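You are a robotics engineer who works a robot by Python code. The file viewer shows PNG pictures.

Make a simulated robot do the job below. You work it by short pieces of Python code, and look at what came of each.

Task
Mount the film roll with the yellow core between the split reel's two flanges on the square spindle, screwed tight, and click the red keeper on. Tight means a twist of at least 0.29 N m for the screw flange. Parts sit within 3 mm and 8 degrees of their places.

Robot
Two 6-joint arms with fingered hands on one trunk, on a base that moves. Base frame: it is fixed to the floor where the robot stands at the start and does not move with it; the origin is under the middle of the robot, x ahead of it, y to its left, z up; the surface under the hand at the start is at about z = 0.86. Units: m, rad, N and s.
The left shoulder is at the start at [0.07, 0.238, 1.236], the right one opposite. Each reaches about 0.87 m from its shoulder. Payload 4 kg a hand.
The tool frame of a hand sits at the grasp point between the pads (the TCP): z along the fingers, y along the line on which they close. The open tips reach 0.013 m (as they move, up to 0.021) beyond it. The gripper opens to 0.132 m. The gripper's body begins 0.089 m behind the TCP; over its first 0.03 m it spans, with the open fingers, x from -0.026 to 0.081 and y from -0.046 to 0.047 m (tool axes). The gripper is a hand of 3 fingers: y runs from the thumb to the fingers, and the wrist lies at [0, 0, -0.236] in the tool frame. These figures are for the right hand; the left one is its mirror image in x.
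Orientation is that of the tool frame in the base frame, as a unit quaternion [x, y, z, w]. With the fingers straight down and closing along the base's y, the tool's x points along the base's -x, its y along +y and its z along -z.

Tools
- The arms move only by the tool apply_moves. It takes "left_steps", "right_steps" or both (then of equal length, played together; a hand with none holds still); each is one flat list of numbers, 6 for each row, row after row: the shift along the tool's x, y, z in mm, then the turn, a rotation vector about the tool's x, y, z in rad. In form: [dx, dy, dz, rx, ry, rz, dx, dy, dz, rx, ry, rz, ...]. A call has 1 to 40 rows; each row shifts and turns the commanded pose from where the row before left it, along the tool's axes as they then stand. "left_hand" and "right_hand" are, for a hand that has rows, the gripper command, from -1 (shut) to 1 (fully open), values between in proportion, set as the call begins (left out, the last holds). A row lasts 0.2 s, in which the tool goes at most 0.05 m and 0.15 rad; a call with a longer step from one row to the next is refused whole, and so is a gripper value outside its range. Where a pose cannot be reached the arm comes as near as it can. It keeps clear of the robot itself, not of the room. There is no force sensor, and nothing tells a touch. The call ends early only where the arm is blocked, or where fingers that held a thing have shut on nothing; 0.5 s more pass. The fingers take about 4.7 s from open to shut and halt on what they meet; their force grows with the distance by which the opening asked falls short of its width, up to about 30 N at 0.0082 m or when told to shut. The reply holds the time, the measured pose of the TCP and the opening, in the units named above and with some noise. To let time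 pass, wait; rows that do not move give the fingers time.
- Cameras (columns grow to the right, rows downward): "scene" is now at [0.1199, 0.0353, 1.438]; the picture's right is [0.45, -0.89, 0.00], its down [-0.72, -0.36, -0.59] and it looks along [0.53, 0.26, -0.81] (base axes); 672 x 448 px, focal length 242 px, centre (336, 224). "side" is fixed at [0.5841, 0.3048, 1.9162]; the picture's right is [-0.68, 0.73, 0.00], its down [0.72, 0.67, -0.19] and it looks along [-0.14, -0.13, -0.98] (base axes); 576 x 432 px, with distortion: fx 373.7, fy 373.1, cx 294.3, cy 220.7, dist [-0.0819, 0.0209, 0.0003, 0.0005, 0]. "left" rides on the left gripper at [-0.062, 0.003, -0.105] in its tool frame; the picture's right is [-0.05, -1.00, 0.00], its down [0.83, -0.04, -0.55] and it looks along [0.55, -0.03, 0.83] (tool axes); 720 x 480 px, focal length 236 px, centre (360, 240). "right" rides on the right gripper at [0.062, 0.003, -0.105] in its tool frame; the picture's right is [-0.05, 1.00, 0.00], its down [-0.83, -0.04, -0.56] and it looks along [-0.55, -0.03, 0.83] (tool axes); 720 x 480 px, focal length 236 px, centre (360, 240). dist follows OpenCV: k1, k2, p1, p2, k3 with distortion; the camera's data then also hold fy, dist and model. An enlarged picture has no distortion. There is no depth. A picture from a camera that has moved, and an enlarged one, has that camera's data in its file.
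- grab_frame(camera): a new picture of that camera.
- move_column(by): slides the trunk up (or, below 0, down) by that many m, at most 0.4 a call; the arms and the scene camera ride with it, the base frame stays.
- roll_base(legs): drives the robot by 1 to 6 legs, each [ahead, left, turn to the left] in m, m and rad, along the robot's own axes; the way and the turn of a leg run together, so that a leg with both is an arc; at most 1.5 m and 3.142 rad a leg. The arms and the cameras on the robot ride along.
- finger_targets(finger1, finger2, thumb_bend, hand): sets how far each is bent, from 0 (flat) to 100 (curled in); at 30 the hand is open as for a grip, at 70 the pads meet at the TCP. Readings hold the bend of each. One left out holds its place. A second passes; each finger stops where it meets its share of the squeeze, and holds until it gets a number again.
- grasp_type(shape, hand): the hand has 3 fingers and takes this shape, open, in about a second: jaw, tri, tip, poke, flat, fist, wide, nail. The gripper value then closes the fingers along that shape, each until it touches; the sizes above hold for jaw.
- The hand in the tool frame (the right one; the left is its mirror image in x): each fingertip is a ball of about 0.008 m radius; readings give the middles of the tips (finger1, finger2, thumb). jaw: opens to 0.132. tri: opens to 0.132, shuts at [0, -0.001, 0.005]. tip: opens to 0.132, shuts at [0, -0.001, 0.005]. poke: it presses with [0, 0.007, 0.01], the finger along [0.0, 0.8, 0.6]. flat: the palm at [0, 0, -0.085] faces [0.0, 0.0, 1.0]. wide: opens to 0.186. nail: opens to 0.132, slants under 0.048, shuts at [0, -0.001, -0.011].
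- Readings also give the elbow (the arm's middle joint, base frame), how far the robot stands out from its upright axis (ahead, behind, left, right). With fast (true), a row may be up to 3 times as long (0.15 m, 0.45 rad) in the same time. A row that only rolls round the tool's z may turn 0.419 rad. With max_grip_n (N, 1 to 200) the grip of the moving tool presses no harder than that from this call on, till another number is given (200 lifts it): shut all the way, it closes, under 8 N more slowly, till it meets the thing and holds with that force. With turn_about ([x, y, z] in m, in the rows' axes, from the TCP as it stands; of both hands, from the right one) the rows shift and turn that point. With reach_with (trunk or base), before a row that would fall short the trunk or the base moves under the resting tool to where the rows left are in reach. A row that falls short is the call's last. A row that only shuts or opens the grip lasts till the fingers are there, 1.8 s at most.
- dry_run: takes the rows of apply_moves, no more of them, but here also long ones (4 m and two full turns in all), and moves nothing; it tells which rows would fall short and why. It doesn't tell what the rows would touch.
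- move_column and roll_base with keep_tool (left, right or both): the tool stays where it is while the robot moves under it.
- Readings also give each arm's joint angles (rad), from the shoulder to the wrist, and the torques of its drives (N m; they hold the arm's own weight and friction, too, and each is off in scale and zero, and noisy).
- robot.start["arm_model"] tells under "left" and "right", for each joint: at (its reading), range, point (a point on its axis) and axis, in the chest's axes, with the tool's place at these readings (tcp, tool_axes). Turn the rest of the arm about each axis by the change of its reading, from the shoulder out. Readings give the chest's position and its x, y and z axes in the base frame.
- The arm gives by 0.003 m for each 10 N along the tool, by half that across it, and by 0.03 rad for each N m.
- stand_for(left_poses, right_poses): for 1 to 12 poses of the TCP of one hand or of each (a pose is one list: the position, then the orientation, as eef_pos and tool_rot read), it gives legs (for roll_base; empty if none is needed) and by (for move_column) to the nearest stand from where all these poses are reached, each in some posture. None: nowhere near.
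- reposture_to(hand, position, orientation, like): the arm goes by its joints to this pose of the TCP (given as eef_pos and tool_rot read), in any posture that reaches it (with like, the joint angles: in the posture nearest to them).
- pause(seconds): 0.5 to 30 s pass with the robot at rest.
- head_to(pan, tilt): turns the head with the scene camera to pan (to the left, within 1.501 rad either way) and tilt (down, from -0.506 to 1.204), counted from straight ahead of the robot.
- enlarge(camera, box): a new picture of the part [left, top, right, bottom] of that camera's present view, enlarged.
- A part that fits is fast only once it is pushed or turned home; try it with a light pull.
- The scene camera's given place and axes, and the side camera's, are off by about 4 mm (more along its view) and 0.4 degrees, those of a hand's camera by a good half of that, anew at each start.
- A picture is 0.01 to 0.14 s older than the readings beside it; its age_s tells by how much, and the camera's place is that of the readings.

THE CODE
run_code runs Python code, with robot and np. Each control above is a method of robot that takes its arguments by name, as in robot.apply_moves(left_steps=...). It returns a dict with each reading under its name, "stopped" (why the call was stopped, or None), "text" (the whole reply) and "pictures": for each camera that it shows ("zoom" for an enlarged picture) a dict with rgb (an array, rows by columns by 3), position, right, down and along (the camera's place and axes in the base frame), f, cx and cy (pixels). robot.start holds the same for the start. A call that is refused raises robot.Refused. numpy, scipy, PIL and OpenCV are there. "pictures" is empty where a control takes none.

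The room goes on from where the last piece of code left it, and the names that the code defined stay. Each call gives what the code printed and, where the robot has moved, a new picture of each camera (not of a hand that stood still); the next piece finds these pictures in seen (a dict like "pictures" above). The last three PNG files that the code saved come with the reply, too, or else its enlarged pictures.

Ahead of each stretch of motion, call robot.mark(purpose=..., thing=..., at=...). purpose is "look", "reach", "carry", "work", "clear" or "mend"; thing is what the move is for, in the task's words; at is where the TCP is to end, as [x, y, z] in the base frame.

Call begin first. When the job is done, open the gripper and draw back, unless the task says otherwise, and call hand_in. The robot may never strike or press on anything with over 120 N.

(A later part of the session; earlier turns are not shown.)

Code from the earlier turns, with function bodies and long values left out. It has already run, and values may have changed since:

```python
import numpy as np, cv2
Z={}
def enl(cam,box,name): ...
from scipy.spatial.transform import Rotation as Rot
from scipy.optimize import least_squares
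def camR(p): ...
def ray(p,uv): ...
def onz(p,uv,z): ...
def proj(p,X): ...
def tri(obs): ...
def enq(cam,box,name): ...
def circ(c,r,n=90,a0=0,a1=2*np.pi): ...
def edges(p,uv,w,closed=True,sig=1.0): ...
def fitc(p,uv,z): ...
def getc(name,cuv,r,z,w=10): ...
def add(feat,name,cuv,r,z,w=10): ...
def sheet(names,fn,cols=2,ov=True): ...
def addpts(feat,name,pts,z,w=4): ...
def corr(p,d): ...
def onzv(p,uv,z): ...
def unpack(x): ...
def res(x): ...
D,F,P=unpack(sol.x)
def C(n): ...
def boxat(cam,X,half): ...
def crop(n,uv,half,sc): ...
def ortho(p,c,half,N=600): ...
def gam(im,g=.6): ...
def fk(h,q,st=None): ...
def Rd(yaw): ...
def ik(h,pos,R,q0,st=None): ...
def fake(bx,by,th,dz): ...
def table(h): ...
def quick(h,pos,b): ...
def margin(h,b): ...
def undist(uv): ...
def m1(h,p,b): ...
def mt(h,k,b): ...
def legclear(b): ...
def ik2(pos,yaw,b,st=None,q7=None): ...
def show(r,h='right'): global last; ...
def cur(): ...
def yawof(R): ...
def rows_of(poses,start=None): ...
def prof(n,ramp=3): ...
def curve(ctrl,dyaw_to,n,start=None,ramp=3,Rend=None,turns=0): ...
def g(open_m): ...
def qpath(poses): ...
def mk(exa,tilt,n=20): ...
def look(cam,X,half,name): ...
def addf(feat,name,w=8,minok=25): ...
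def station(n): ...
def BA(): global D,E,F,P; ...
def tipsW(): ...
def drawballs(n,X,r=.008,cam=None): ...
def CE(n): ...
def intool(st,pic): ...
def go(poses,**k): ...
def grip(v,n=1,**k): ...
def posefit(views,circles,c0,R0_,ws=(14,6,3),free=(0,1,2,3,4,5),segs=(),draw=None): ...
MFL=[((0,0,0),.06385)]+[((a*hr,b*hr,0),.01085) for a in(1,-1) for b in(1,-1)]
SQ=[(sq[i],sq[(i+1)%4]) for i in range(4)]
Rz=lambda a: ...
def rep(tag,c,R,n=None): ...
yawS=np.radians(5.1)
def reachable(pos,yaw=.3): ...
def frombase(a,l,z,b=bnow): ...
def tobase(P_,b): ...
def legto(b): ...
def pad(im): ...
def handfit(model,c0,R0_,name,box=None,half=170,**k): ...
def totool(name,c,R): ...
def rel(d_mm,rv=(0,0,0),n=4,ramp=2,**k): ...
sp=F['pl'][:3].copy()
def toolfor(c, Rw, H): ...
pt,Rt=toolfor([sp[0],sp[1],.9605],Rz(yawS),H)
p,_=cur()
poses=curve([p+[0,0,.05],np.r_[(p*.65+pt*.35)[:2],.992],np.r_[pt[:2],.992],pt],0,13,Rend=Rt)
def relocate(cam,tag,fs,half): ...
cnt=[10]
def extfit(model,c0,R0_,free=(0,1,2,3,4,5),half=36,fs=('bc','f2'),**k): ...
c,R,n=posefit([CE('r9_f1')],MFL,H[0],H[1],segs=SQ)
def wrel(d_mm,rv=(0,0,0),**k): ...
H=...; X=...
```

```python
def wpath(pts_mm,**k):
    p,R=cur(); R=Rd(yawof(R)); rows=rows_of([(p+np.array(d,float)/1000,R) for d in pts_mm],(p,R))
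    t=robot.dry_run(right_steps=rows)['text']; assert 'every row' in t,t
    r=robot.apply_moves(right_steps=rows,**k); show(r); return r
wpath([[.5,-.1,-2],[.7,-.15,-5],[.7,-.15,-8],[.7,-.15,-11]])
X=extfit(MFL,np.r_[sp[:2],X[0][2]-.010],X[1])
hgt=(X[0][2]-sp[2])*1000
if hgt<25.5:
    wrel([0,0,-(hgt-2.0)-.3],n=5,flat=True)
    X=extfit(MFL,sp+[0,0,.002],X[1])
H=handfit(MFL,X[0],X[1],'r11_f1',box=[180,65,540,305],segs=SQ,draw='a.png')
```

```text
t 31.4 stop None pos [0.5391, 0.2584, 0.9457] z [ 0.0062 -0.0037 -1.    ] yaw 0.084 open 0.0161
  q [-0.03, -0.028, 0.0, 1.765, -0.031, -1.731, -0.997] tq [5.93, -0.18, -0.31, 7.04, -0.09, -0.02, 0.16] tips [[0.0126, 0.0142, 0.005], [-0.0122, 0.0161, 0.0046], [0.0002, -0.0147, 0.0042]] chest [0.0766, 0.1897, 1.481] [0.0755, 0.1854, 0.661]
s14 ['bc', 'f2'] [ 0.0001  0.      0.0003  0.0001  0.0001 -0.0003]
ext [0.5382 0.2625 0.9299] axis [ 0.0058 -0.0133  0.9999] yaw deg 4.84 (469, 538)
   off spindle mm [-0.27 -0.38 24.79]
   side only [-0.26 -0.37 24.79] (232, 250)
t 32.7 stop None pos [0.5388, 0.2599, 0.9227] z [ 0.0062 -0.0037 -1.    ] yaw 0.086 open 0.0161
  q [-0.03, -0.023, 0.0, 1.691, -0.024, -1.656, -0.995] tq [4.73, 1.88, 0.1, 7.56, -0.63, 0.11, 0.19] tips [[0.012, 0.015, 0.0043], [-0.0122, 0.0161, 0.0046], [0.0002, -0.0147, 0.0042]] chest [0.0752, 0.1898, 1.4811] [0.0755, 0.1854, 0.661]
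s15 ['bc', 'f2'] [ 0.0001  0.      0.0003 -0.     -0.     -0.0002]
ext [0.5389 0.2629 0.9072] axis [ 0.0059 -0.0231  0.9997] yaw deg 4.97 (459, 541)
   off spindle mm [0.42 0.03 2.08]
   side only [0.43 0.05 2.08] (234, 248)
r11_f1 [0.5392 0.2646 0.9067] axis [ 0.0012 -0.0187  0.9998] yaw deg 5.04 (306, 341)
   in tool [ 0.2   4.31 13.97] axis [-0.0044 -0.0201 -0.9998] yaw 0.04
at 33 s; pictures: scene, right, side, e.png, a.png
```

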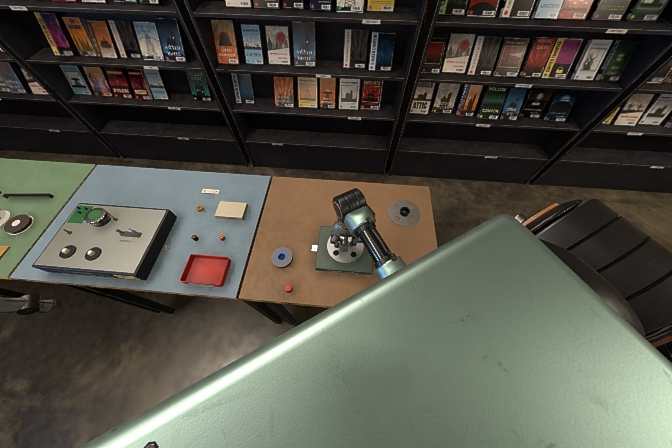

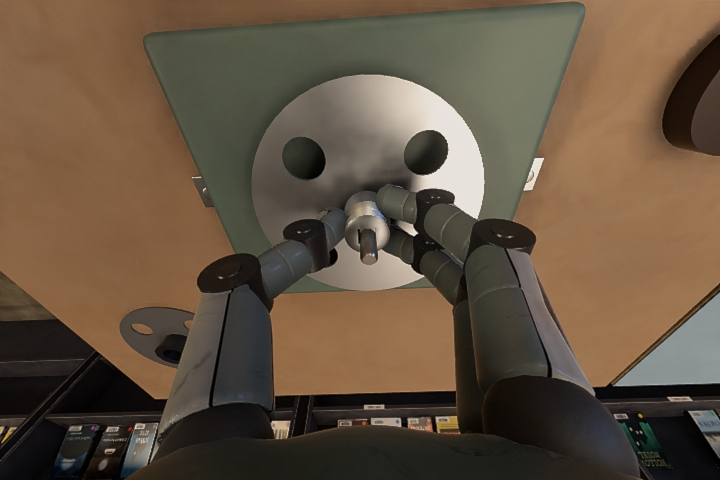

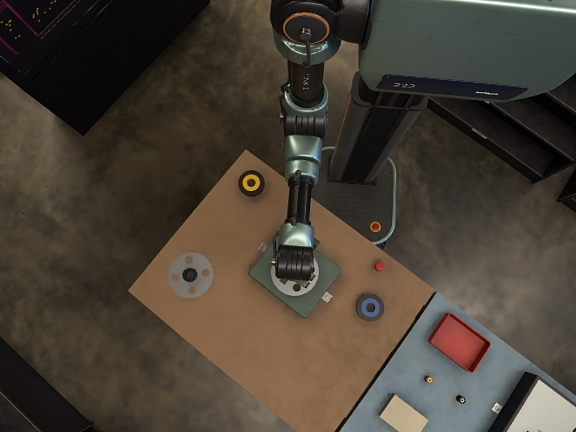

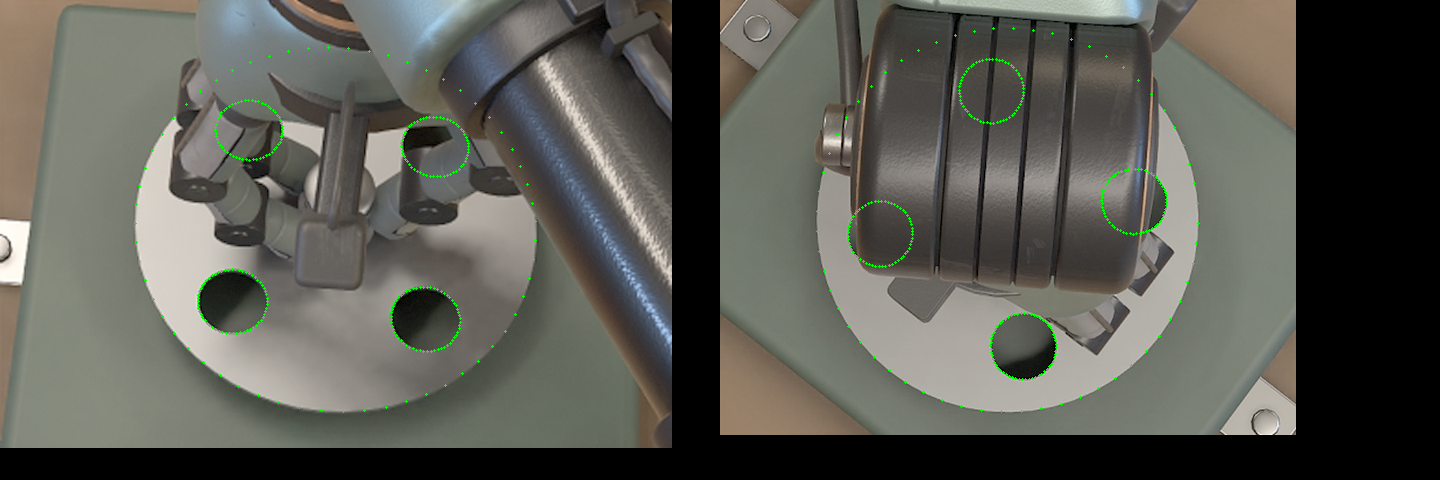

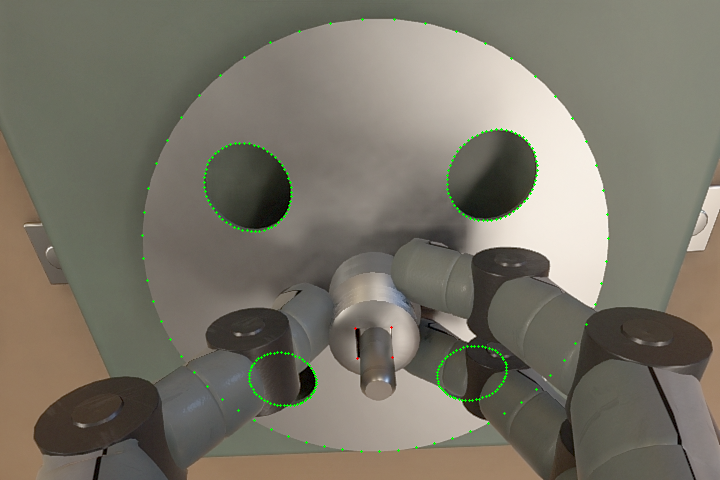

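```python
c,r,uv=getc(CE('l_roll'),F['yc'][:3],.038,F['yc'][2],10); print('roll radius',r,len(uv)); RR=r
MROLL=[((0,0,0),RR),((0,0,0),F['yc'][3]),((0,0,0),F['yi'][3])]
p,R=cur(); y=yawof(R)
robot.mark(purpose='clear',thing='flange with the square hole',at=[float(p[0]),float(p[1]),.97])
wpath([[0,0,0],[0,0,0],[0,0,1],[0,0,8],[0,0,22],[0,0,37],[0,0,47]],right_hand=g(.098))
p,R=cur(); hv=np.r_[F['yc'][:2]+[0,-.002],.908]
poses=curve([p+[-.01,-.03,.012],np.r_[(p*.5+hv*.5)[:2],.97],hv+[.003,.01,.03],hv],y,12)
print(qpath(poses).round(2))
robot.mark(purpose='reach',thing='film roll with the yellow core',at=[float(hv[0]),float(hv[1]),.8775])
go(poses)
H=handfit(MROLL,F['yc'][:3],np.eye(3),'r12_roll',half=130,free=(0,1,2,3,4),draw='a.png')
X1=extfit(MFL,sp+[0,0,.002],Rz(yawS))
```

```text
roll radius 0.03794965698760243 79
t 35.9 stop None pos [0.54, 0.2591, 0.9685] z [ 0.0062 -0.0037 -1.    ] yaw 0.084 open 0.0979
  q [-0.021, -0.028, 0.0, 1.833, -0.033, -1.805, -1.0] tq [5.85, 0.01, 0.64, 6.64, -0.1, -0.1, 0.09] tips [[0.0113, 0.0572, 0.0051], [-0.0125, 0.0568, 0.0057], [0.0006, -0.058, 0.0043]] chest [0.0757, 0.1895, 1.4811] [0.0755, 0.1854, 0.661]
[[-0.03 -0.02  0.    1.84 -0.03 -1.81 -1.    0.  ]
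 [-0.07  0.02  0.    1.9   0.01 -1.83 -0.98  0.  ]
 [-0.15  0.09  0.    1.98  0.08 -1.83 -0.95  0.  ]
 [-0.24  0.18  0.    2.05  0.17 -1.8  -0.91  0.  ]
 [-0.34  0.28  0.    2.11  0.27 -1.74 -0.85  0.  ]
 [-0.45  0.4   0.    2.15  0.36 -1.66 -0.78  0.  ]
 [-0.56  0.53  0.    2.17  0.44 -1.55 -0.7   0.  ]
 [-0.68  0.65  0.    2.18  0.5  -1.41 -0.63  0.  ]
 [-0.79  0.76  0.    2.17  0.53 -1.27 -0.57  0.  ]
 [-0.87  0.81  0.    2.14  0.54 -1.15 -0.55  0.  ]
 [-0.89  0.79  0.    2.09  0.53 -1.11 -0.58  0.  ]
 [-0.88  0.77  0.    2.07  0.52 -1.09 -0.61  0.  ]]
t 39.3 stop None pos [0.438, -0.0064, 0.9075] z [-0.0042  0.0038 -1.    ] yaw 0.086 open 0.0979
  q [-0.894, 0.794, 0.0, 2.07, 0.538, -1.073, -0.595] tq [-0.66, 5.77, 0.1, 4.95, -0.1, -0.11, 0.12] tips [[0.0113, 0.0572, 0.0051], [-0.0125, 0.0568, 0.0057], [0.0006, -0.058, 0.0043]] chest [0.0759, 0.1876, 1.4813] [0.0755, 0.1854, 0.661]
r12_roll [ 0.4354 -0.0036  0.8786] axis [ 0.0046 -0.0014  1.    ] yaw deg 0.0 (237, 237)
   in tool [ 1.18  4.02 29.  ] axis [ 0.0005  0.0024 -1.    ] yaw -4.94
s16 ['bc', 'f2'] [ 0.0001  0.      0.0002  0.0001  0.0001 -0.0002]
ext [0.5389 0.2625 0.9071] axis [ 0.0002 -0.0006  1.    ] yaw deg 5.15 (782, 782)
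   off spindle mm [ 0.44 -0.36  2.01]
   side only [ 0.45 -0.33  2.01] (391, 391)
at 39 s; pictures: scene, right, side, a.png, e.png
```

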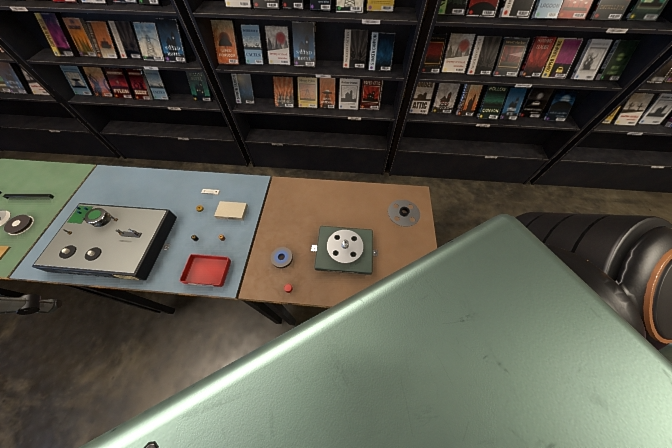

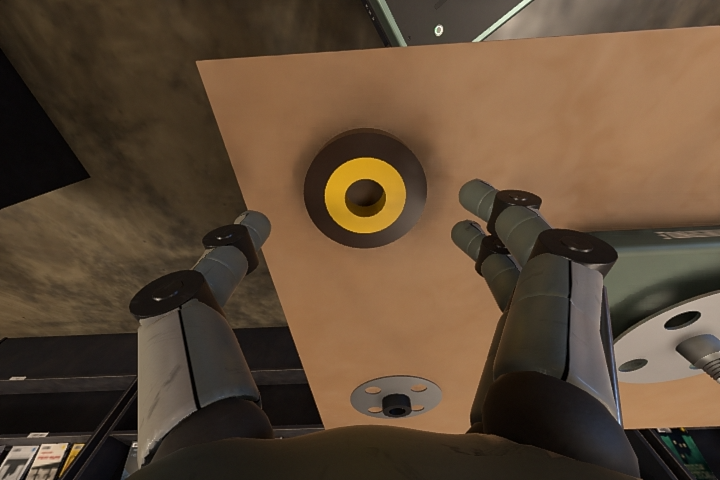

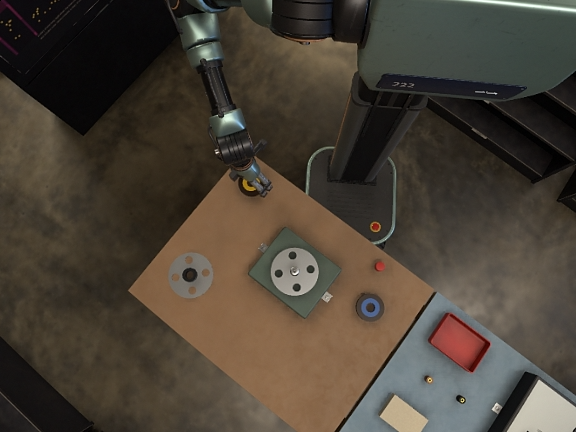

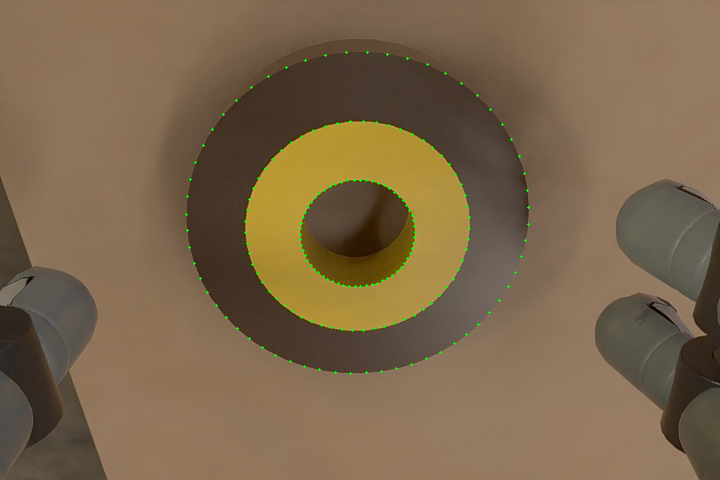

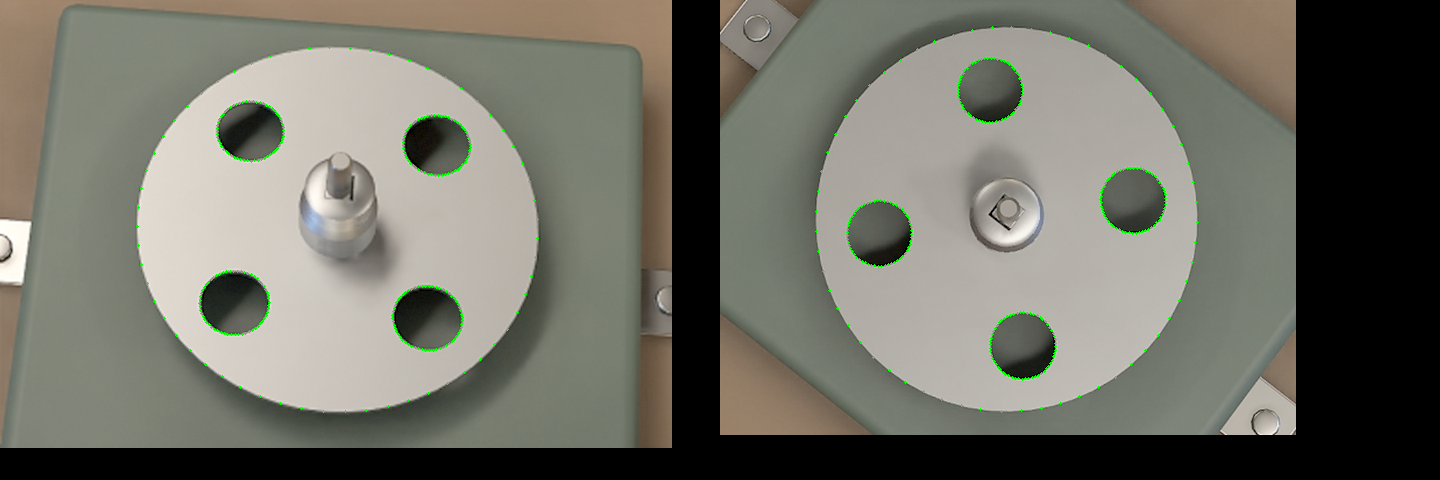

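```python
rel((H[2]-np.array([0,.0023,-.002]))*1000,n=4)
H=handfit(MROLL,H[0],H[1],'r13_roll',box=[225,130,495,310],free=(0,1,2,3,4))
if abs(H[2][0])<.002 and H[2][2]<.0005:
    grip(-1)
    H=handfit(MROLL,H[0],H[1],'r14_roll',box=[225,130,495,310],free=(0,1,2,3,4),draw='a.png')
```

```text
t 40.6 stop None pos [0.4363, -0.0024, 0.8741] z [-0.0042  0.0038 -1.    ] yaw 0.086 open 0.0979
  q [-0.812, 0.632, 0.0, 1.955, 0.483, -1.086, -0.742] tq [-1.92, 6.78, 0.21, 4.8, -0.07, -0.02, 0.19] tips [[0.0113, 0.0572, 0.0051], [-0.0125, 0.0568, 0.0057], [0.0006, -0.058, 0.0043]] chest [0.0759, 0.1877, 1.4813] [0.0755, 0.1854, 0.661]
r13_roll [ 0.437  -0.0035  0.8787] axis [ 0.0019 -0.0016  1.    ] yaw deg -0.0 (237, 237)
   in tool [ 0.18  0.39 -4.4 ] axis [ 0.0005  0.0031 -1.    ] yaw -4.95
t 42.7 stop None pos [0.4361, -0.0027, 0.874] z [-0.0062  0.0037 -1.    ] yaw 0.086 open 0.0658
  q [-0.812, 0.632, 0.0, 1.955, 0.483, -1.084, -0.742] tq [-1.97, 6.08, 0.06, 4.96, -0.21, -0.04, 0.14] tips [[0.0119, 0.0392, 0.0044], [-0.0126, 0.0396, 0.0049], [0.0004, -0.0442, 0.0042]] chest [0.076, 0.1876, 1.4813] [0.0755, 0.1854, 0.661]
r14_roll [ 0.4375 -0.004   0.8789] axis [0.0014 0.0047 1.    ] yaw deg -0.0 (224, 229)
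   in tool [-0.48  0.1  -4.74] axis [ 0.0007  0.0095 -1.    ] yaw -4.95
at 43 s; pictures: scene, right, side, a.png
```

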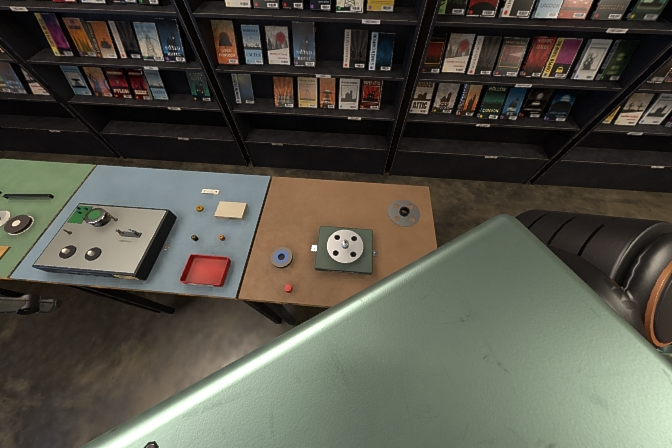

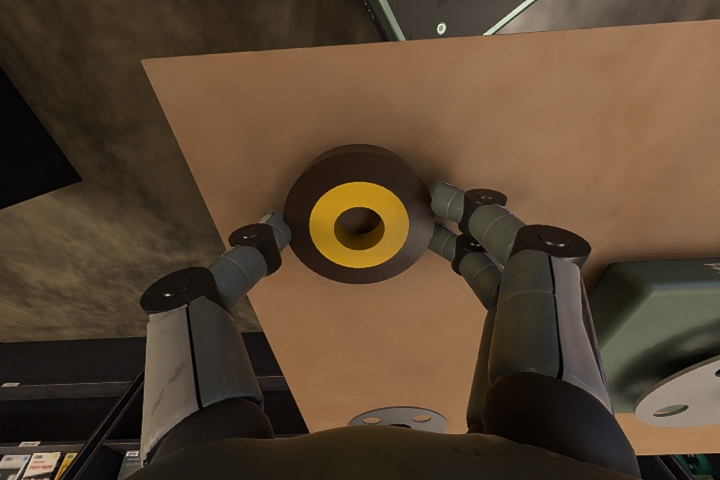

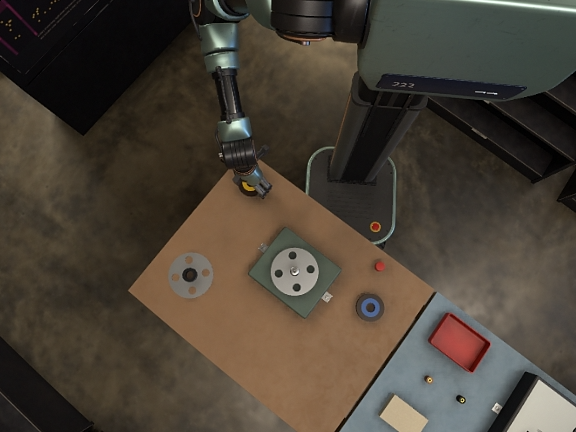

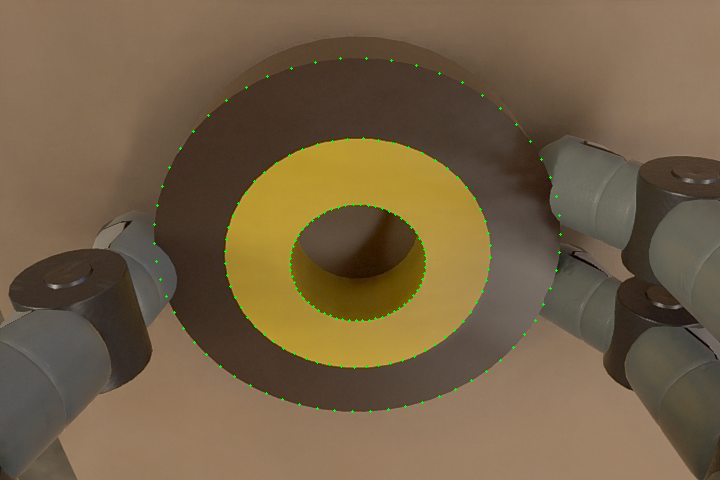

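```python
hub=np.r_[X1[0][:2],0]; p,R=cur(); y=yawof(R)
Rt=Rd(y)@Rot.from_rotvec([-.005,0,0]).as_matrix()
print('roll axis then',Rt@H[3][:,2])
pt=hub+[0,0,.9332+.0045+.016]-Rt@H[2]; top=pt+[0,0,.027]
poses=curve([p+[0,0,.05],np.r_[(p*.6+pt*.4)[:2],.984],np.r_[pt[:2],.987],top],0,15,Rend=Rt,ramp=4)
poses+=[(top+[0,0,-d],Rt) for d in(.007,.015,.023,.027)]
print(np.array([a for a,_ in poses]))
robot.mark(purpose='carry',thing='film roll with the yellow core',at=[float(pt[0]),float(pt[1]),.919])
go(poses)
H=handfit(MROLL,hub+[0,0,.9537],np.eye(3),'r15_roll',box=[225,130,495,310],free=(0,1,2,3,4),draw='a.png')
X=extfit(MROLL,H[0],H[1],free=(0,1,2))
c,R_,n=posefit([C('r15_roll')],MFL,X1[0],X1[1]); rep('flange by hand cam',c,R_,n); print('roll over flange',R_.T@(H[0]-c)*1000,R_.T@H[1][:,2])
```

```text
roll axis then [-0.0011  0.0044  1.    ]
[[ 0.4362 -0.0026  0.8792]
 [ 0.4368 -0.0009  0.8917]
 [ 0.4393  0.0056  0.9104]
 [ 0.4453  0.0211  0.9321]
 [ 0.4538  0.0433  0.9498]
 [ 0.4634  0.0681  0.9629]
 [ 0.4735  0.0942  0.9726]
 [ 0.4839  0.1212  0.9793]
 [ 0.4945  0.1486  0.9834]
 [ 0.5052  0.1763  0.9853]
 [ 0.5159  0.2039  0.9857]
 [ 0.5257  0.2295  0.985 ]
 [ 0.5329  0.2481  0.9831]
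 [ 0.5373  0.2595  0.9798]
 [ 0.5384  0.2624  0.976 ]
 [ 0.5384  0.2624  0.969 ]
 [ 0.5384  0.2624  0.961 ]
 [ 0.5384  0.2624  0.953 ]
 [ 0.5384  0.2624  0.949 ]]
t 47.5 stop None pos [0.5357, 0.2637, 0.9492] z [ 0.0038  0.0042 -1.    ] yaw 0.088 open 0.0657
  q [-0.03, -0.04, 0.0, 1.782, -0.037, -1.744, -1.0] tq [4.44, 0.66, 0.18, 7.66, 0.05, -0.01, 0.22] tips [[0.0119, 0.0392, 0.0044], [-0.0126, 0.0396, 0.0049], [0.0004, -0.0442, 0.0042]] chest [0.0758, 0.1892, 1.4811] [0.0755, 0.1854, 0.661]
r15_roll [0.5366 0.2628 0.9543] axis [-0.0049  0.0029  1.    ] yaw deg 0.0 (218, 225)
   in tool [-0.5   0.14 -4.72] axis [ 0.0014  0.0088 -1.    ] yaw -4.98
s17 ['bc', 'f2'] [ 0.0001  0.      0.0003  0.0001  0.0001 -0.0003]
ext [0.5366 0.2626 0.9545] axis [-0.0049  0.0029  1.    ] yaw deg 0.0 (180, 253)
   off spindle mm [-1.89 -0.24 49.41]
   side only [-1.64 -0.65 49.41] (49, 66)
flange by hand cam [0.5391 0.2627 0.9065] axis [ 0.0029 -0.0016  1.    ] yaw deg 5.16 (131, 148)
roll over flange [-2.6089  0.3977 47.7887] [-0.0074  0.0052  1.    ]
at 48 s; pictures: scene, right, side, a.png, e.png
```

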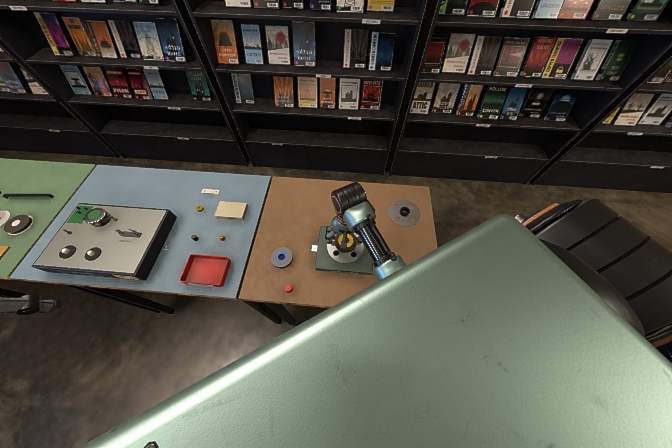

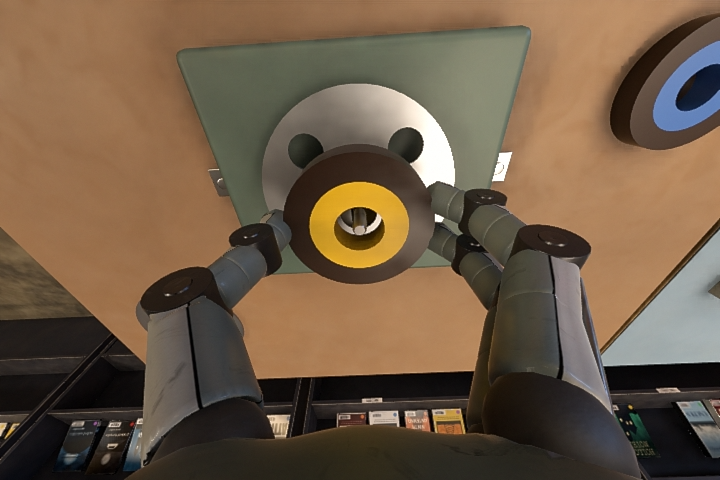

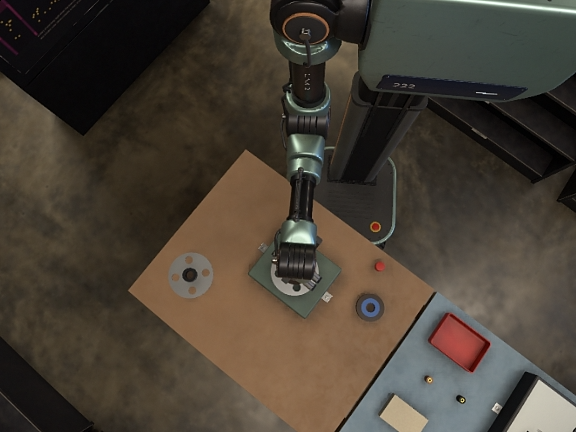

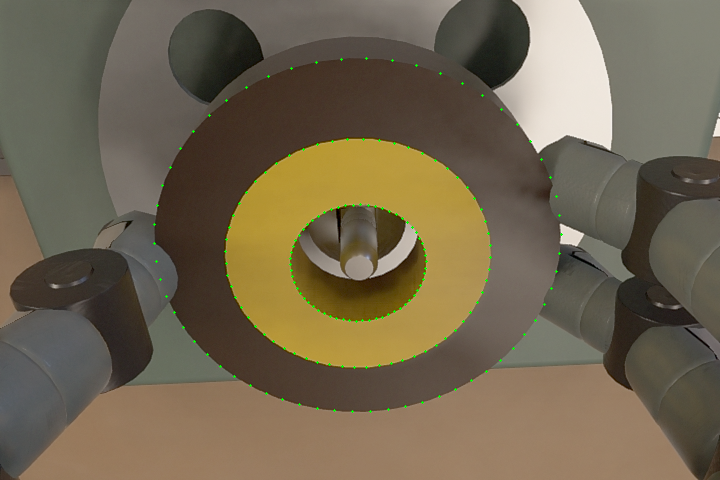

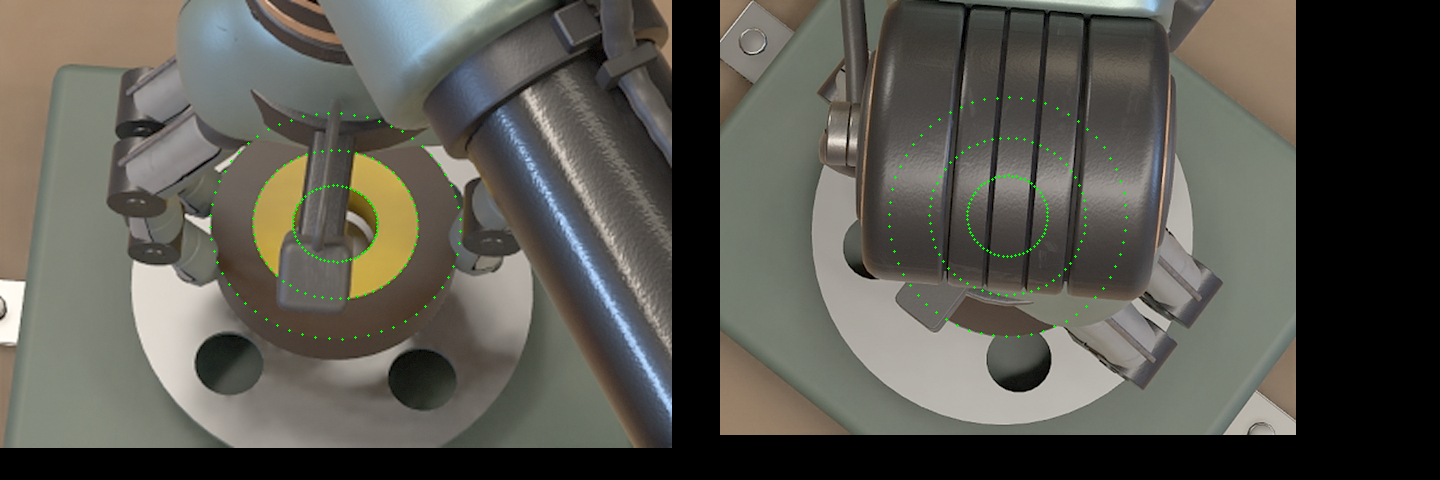

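```python
wpath([[1.5,-.1,-1],[2.3,-.1,-3],[2.3,-.1,-7],[2.3,-.1,-12]])
def rollstate(name,h):
    H=handfit(MROLL,hub+[0,0,h],np.eye(3),name,box=[225,130,495,310],free=(0,1,2,3,4),draw='a.png')
    enq('right',[180,65,540,305],name+'w'); c,R_,n=posefit([C(name+'w')],MFL,X1[0],X1[1]); d=(H[0]-c)*1000; print('roll over flange (world mm)',d,n,R_[:,2]); return H,d
H,d=rollstate('r16_roll',.9425)
if abs(d[:2]).max()<1.6 and d[2]<37.5:
    h=d[2]-16.0
    wpath([[-d[0]*.8,-d[1]*.8,-h*a] for a in(.1,.3,.55,.8,1.0)])
    H,d=rollstate('r17_roll',.9232)
```

```text
t 48.7 stop None pos [0.5381, 0.2617, 0.9397] z [ 0.0038  0.0042 -1.    ] yaw 0.088 open 0.0657
  q [-0.03, -0.03, 0.0, 1.749, -0.026, -1.71, -0.997] tq [5.2, 0.39, 0.59, 6.91, -0.06, -0.09, 0.14] tips [[0.0119, 0.0392, 0.0044], [-0.0126, 0.0396, 0.0049], [0.0004, -0.0442, 0.0042]] chest [0.0758, 0.189, 1.4811] [0.0755, 0.1854, 0.661]
r16_roll [0.54   0.2615 0.9426] axis [-0.0056  0.0041  1.    ] yaw deg 0.0 (221, 226)
   in tool [-0.5   0.15 -4.7 ] axis [ 0.0018  0.0091 -1.    ] yaw -5.0
roll over flange (world mm) [-0.2972 -1.6931 36.95  ] (184, 205) [ 0.0005 -0.0001  1.    ]
at 49 s; pictures: scene, right, side, a.png
```

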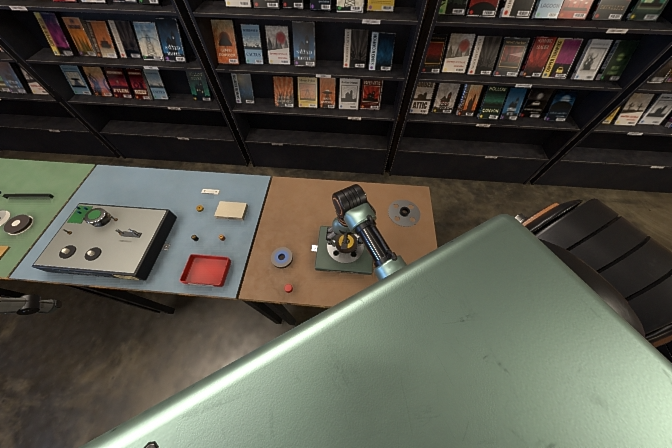

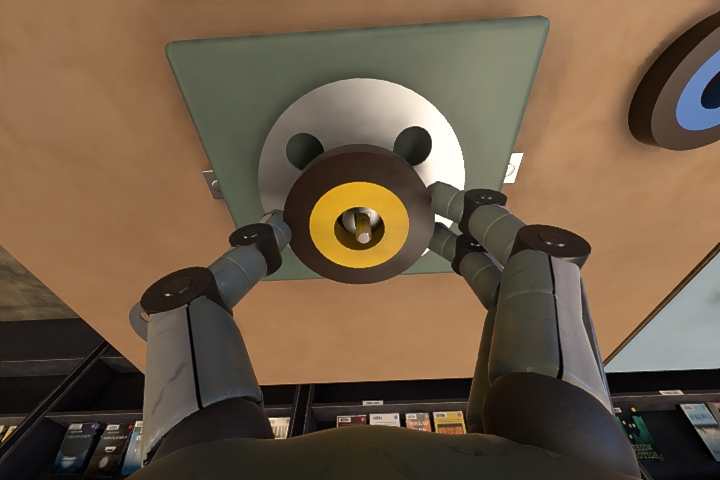

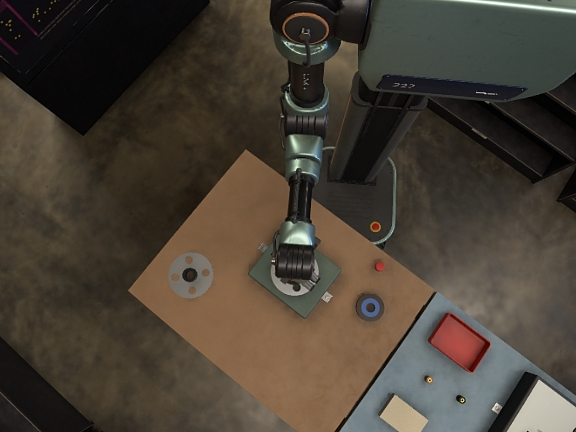

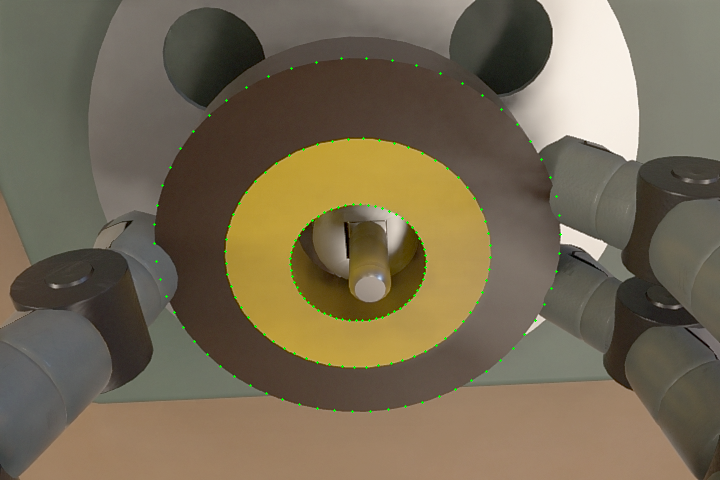

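```python
wpath([[.2,1.0,-2],[.2,1.1,-6],[.2,1.1,-11],[.2,1.1,-17],[.2,1.1,-21]])
H,d=rollstate('r17_roll',.9232)
```

```text
t 50.0 stop None pos [0.5383, 0.2639, 0.9193] z [ 0.0038  0.0042 -1.    ] yaw 0.088 open 0.0657
  q [-0.026, -0.033, 0.0, 1.677, -0.03, -1.644, -0.995] tq [4.91, -0.15, 0.4, 6.94, -0.11, 0.02, 0.25] tips [[0.0119, 0.0392, 0.0044], [-0.0126, 0.0396, 0.0049], [0.0004, -0.0442, 0.0042]] chest [0.0758, 0.1891, 1.4811] [0.0755, 0.1854, 0.661]
r17_roll [0.5378 0.2639 0.9239] axis [0.001 0.004 1.   ] yaw deg -0.0 (194, 205)
   in tool [-0.51  0.13 -4.78] axis [-0.0054  0.0081 -1.    ] yaw -4.95
roll over flange (world mm) [-0.3328  0.4535 15.8178] (257, 269) [-0.0012  0.0026  1.    ]
at 50 s; pictures: scene, right, side, a.png
```

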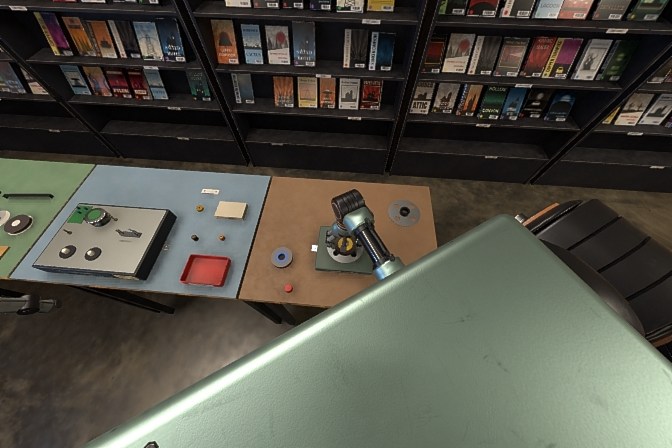

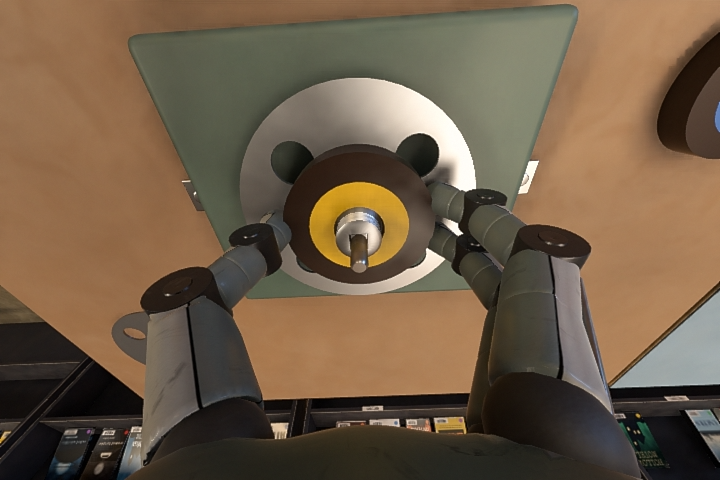

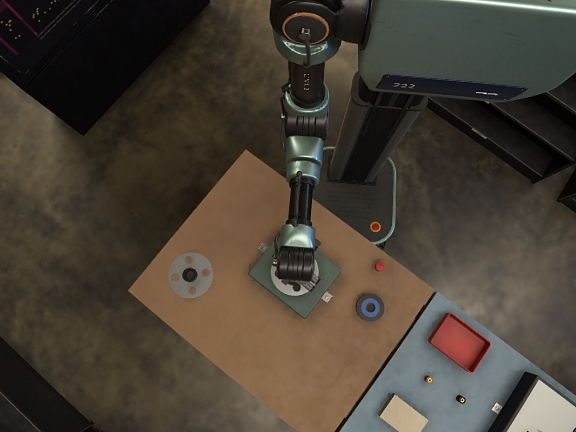

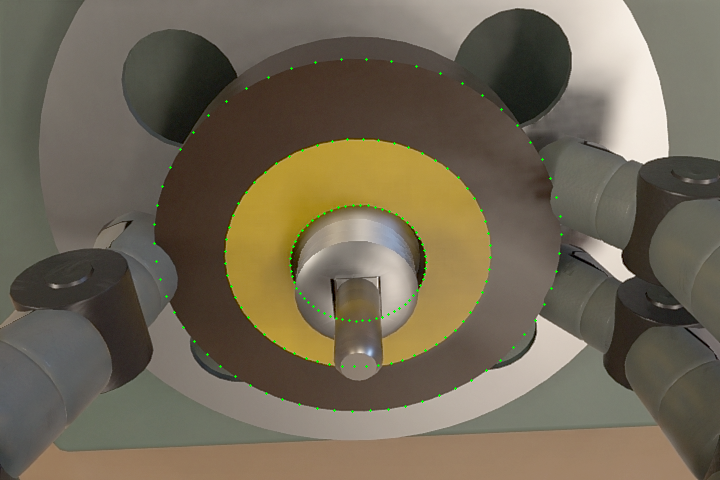

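```python
p,R=cur()
robot.mark(purpose='clear',thing='film roll with the yellow core',at=[float(p[0]),float(p[1]),.967])
wpath([[0,0,0],[0,0,0],[0,0,0],[0,0,4],[0,0,18],[0,0,35],[0,0,48]],right_hand=g(.090))
yaw2=.902; p,R=cur(); hv=np.r_[F['f2'][:2],.905]
poses=curve([p+[.03,-.03,.012],np.r_[(p*.25+hv*.75)[:2],.965],hv+[0,0,.025],hv],yaw2,12); print(qpath(poses)[[0,5,-1]].round(2))
robot.mark(purpose='reach',thing='screw flange',at=[float(hv[0]),float(hv[1]),.877])
go(poses,right_hand=g(.056))
MF2=MFL+[((0,0,.0145),.0113)]
yf2=np.arctan2(*(F['f2h0'][:2]-F['f2h2'][:2])[::-1])-np.pi/4
H=handfit(MF2,F['f2'][:3],Rz(yf2),'r18_f2',half=180,draw='a.png'); print((H[0]-F['f2'][:3])*1000)
for f in('f2','f2h0','f2h1','f2h2','f2h3'): addf(f,'r18_f2',14,45)
XR=extfit(MROLL,hub+[0,0,.9232],np.eye(3),free=(0,1,2,3,4),fs=('bc',))
X1=extfit(MFL,X1[0],X1[1],fs=('bc',))
```

```text
t 52.8 stop None pos [0.5379, 0.2625, 0.966] z [ 0.0076  0.0083 -0.9999] yaw 0.0881 open 0.088
  q [-0.023, -0.037, 0.0, 1.824, -0.035, -1.792, -1.002] tq [5.36, -0.46, 0.3, 6.75, -0.14, -0.13, 0.16] tips [[0.012, 0.0528, 0.0057], [-0.0121, 0.0531, 0.0068], [-0.0002, -0.0536, 0.0036]] chest [0.0756, 0.1892, 1.4811] [0.0755, 0.1854, 0.661]
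[[-0.01 -0.01  0.    1.81 -0.01 -1.79 -1.02  0.  ]
 [ 0.04  0.47  0.    1.65  0.47 -1.68 -1.36  0.  ]
 [ 0.22  0.59  0.    1.07  0.59 -1.37 -2.08  0.  ]]
t 56.2 stop None pos [0.7436, 0.0563, 0.9042] z [-0.0063 -0.0053 -1.    ] yaw 0.904 open 0.0561
  q [0.216, 0.593, 0.0, 1.075, 0.59, -1.379, -2.084] tq [7.48, 10.31, 0.06, 6.1, -0.26, -0.15, 0.17] tips [[0.0121, 0.036, 0.0053], [-0.0109, 0.0358, 0.0046], [0.0001, -0.0363, 0.0043]] chest [0.0779, 0.1889, 1.481] [0.0755, 0.1854, 0.661]
r18_f2 [0.7423 0.0544 0.8651] axis [-0.001  -0.0025  1.    ] yaw deg 7.01 (379, 386)
   in tool [ 3.09 -0.46 39.14] axis [ 0.0094  0.0007 -1.    ] yaw -44.92
[-0.6736 -0.6662 -0.0159]
f2 r18_f2 [-0.65 -0.58  0.  ] 63.89 67 True
f2h0 r18_f2 [-0.68 -0.6   0.  ] 10.78 90 True
f2h1 r18_f2 [-0.61 -0.58  0.  ] 10.84 84 True
f2h2 r18_f2 [-0.63 -0.68  0.  ] 10.86 90 True
f2h3 r18_f2 [-0.69 -0.71  0.  ] 10.8 61 True
s18 ['bc'] [ 0.     -0.      0.      0.      0.0003 -0.    ]
ext [0.5385 0.263  0.9229] axis [ 0.0025 -0.0008  1.    ] yaw deg -0.0 (440, 451)
   off spindle mm [ 0.03  0.12 17.8 ]
   side only [ 0.02  0.21 17.8 ] (233, 234)
s19 ['bc'] [ 0.      0.      0.      0.      0.0003 -0.    ]
ext [0.5388 0.2626 0.907 ] axis [-0.0007 -0.0003  1.    ] yaw deg 5.15 (640, 652)
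   off spindle mm [ 0.38 -0.25  1.94]
   side only [ 0.38 -0.18  1.94] (327, 328)
at 56 s; pictures: scene, right, side, a.png, e.png
```

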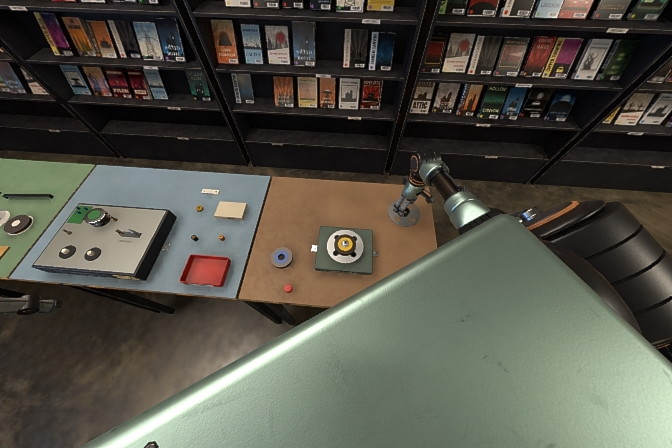

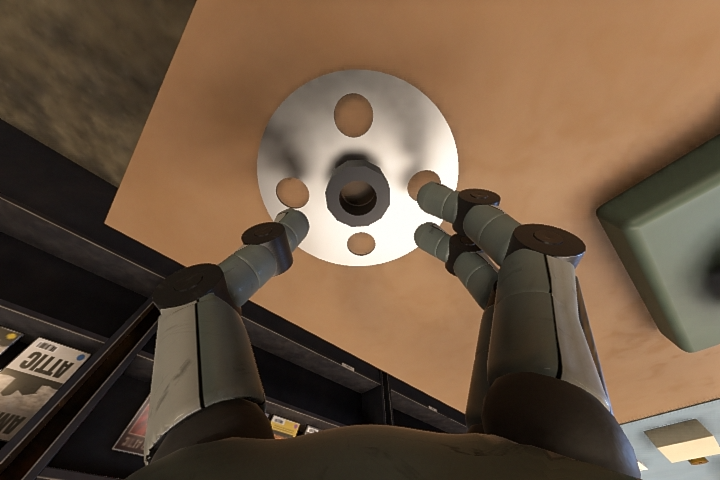

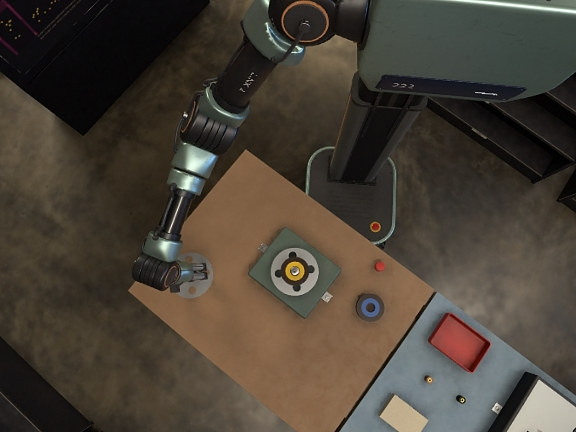

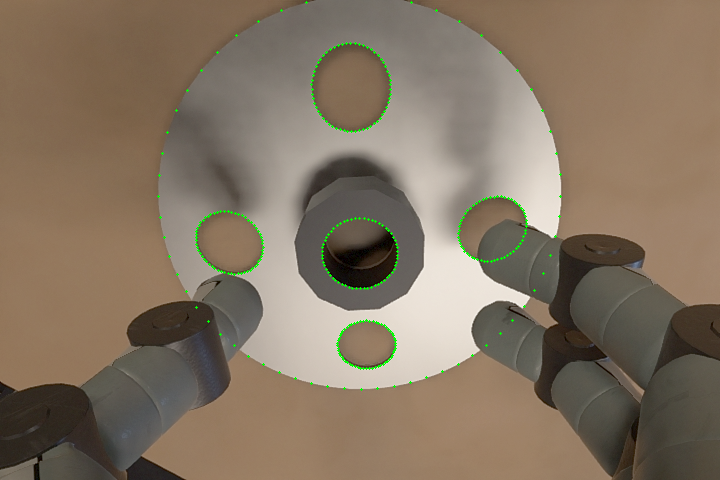

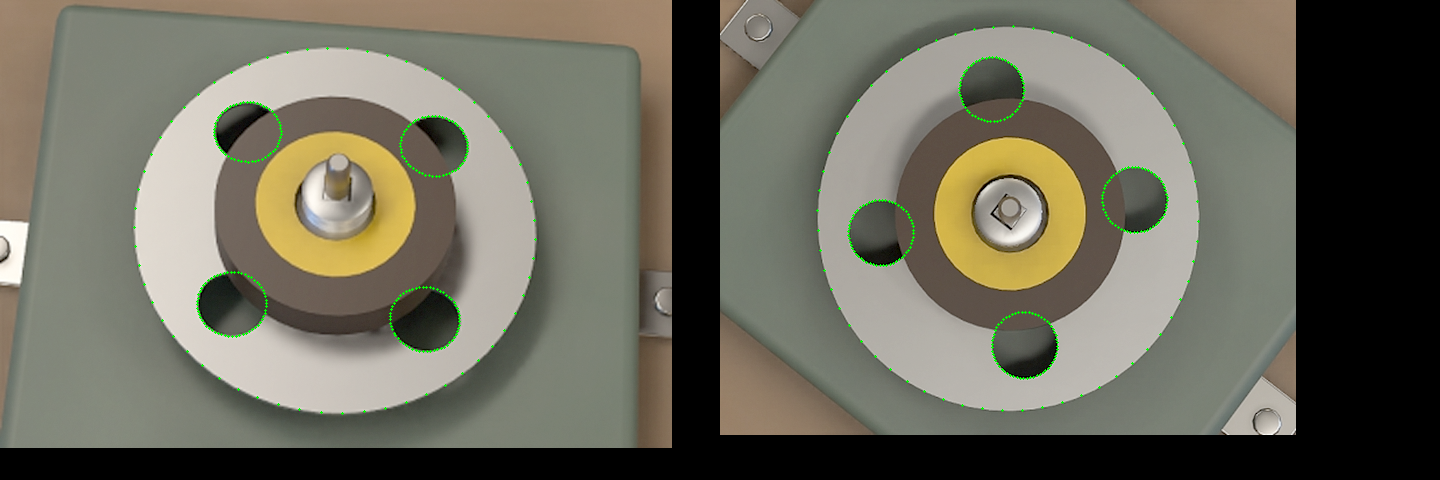

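```python
rv=np.cross([0,0,1],-H[3][:,2])
rel((H[2]-np.array([0,.002,.012]))*1000,rv*.8,n=4)
H=handfit(MF2,H[0],H[1],'r19_f2',box=[180,65,540,305])
if abs(H[2][0])<.0016 and H[2][2]<.0138:
    grip(-1)
    H=handfit(MF2,H[0],H[1],'r20_f2',box=[180,65,540,305],draw='a.png')
```

```text
t 57.3 stop None pos [0.742, 0.0516, 0.8774] z [ 0.0009 -0.0018 -1.    ] yaw 0.9049 open 0.0561
  q [0.243, 0.562, 0.0, 0.96, 0.567, -1.292, -2.133] tq [6.53, 10.46, 0.26, 5.47, -0.18, -0.08, 0.2] tips [[0.0121, 0.036, 0.0053], [-0.0109, 0.0358, 0.0046], [0.0001, -0.0363, 0.0043]] chest [0.0779, 0.1889, 1.481] [0.0755, 0.1854, 0.661]
r19_f2 [0.7422 0.0547 0.8645] axis [ 0.0011 -0.0035  1.    ] yaw deg 6.89 (339, 369)
   in tool [-0.81  1.82 11.67] axis [ 0.0052 -0.0029 -1.    ] yaw -44.86
t 59.0 stop None pos [0.7422, 0.0511, 0.8774] z [-0.0035  0.0072 -1.    ] yaw 0.9049 open 0.031
  q [0.243, 0.567, 0.0, 0.956, 0.581, -1.29, -2.138] tq [7.16, 11.87, -0.13, 5.19, -0.03, -0.1, 0.19] tips [[0.0125, 0.0224, 0.0048], [-0.0114, 0.0236, 0.0046], [0.0006, -0.0239, 0.0046]] chest [0.0781, 0.1887, 1.481] [0.0755, 0.1854, 0.661]
r20_f2 [0.7417 0.0542 0.8664] axis [-0.0024  0.0004  1.    ] yaw deg 7.04 (322, 349)
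   in tool [-0.88  3.21 11.49] axis [-0.0015  0.0063 -1.    ] yaw -44.74
at 59 s; pictures: scene, right, side, a.png
```

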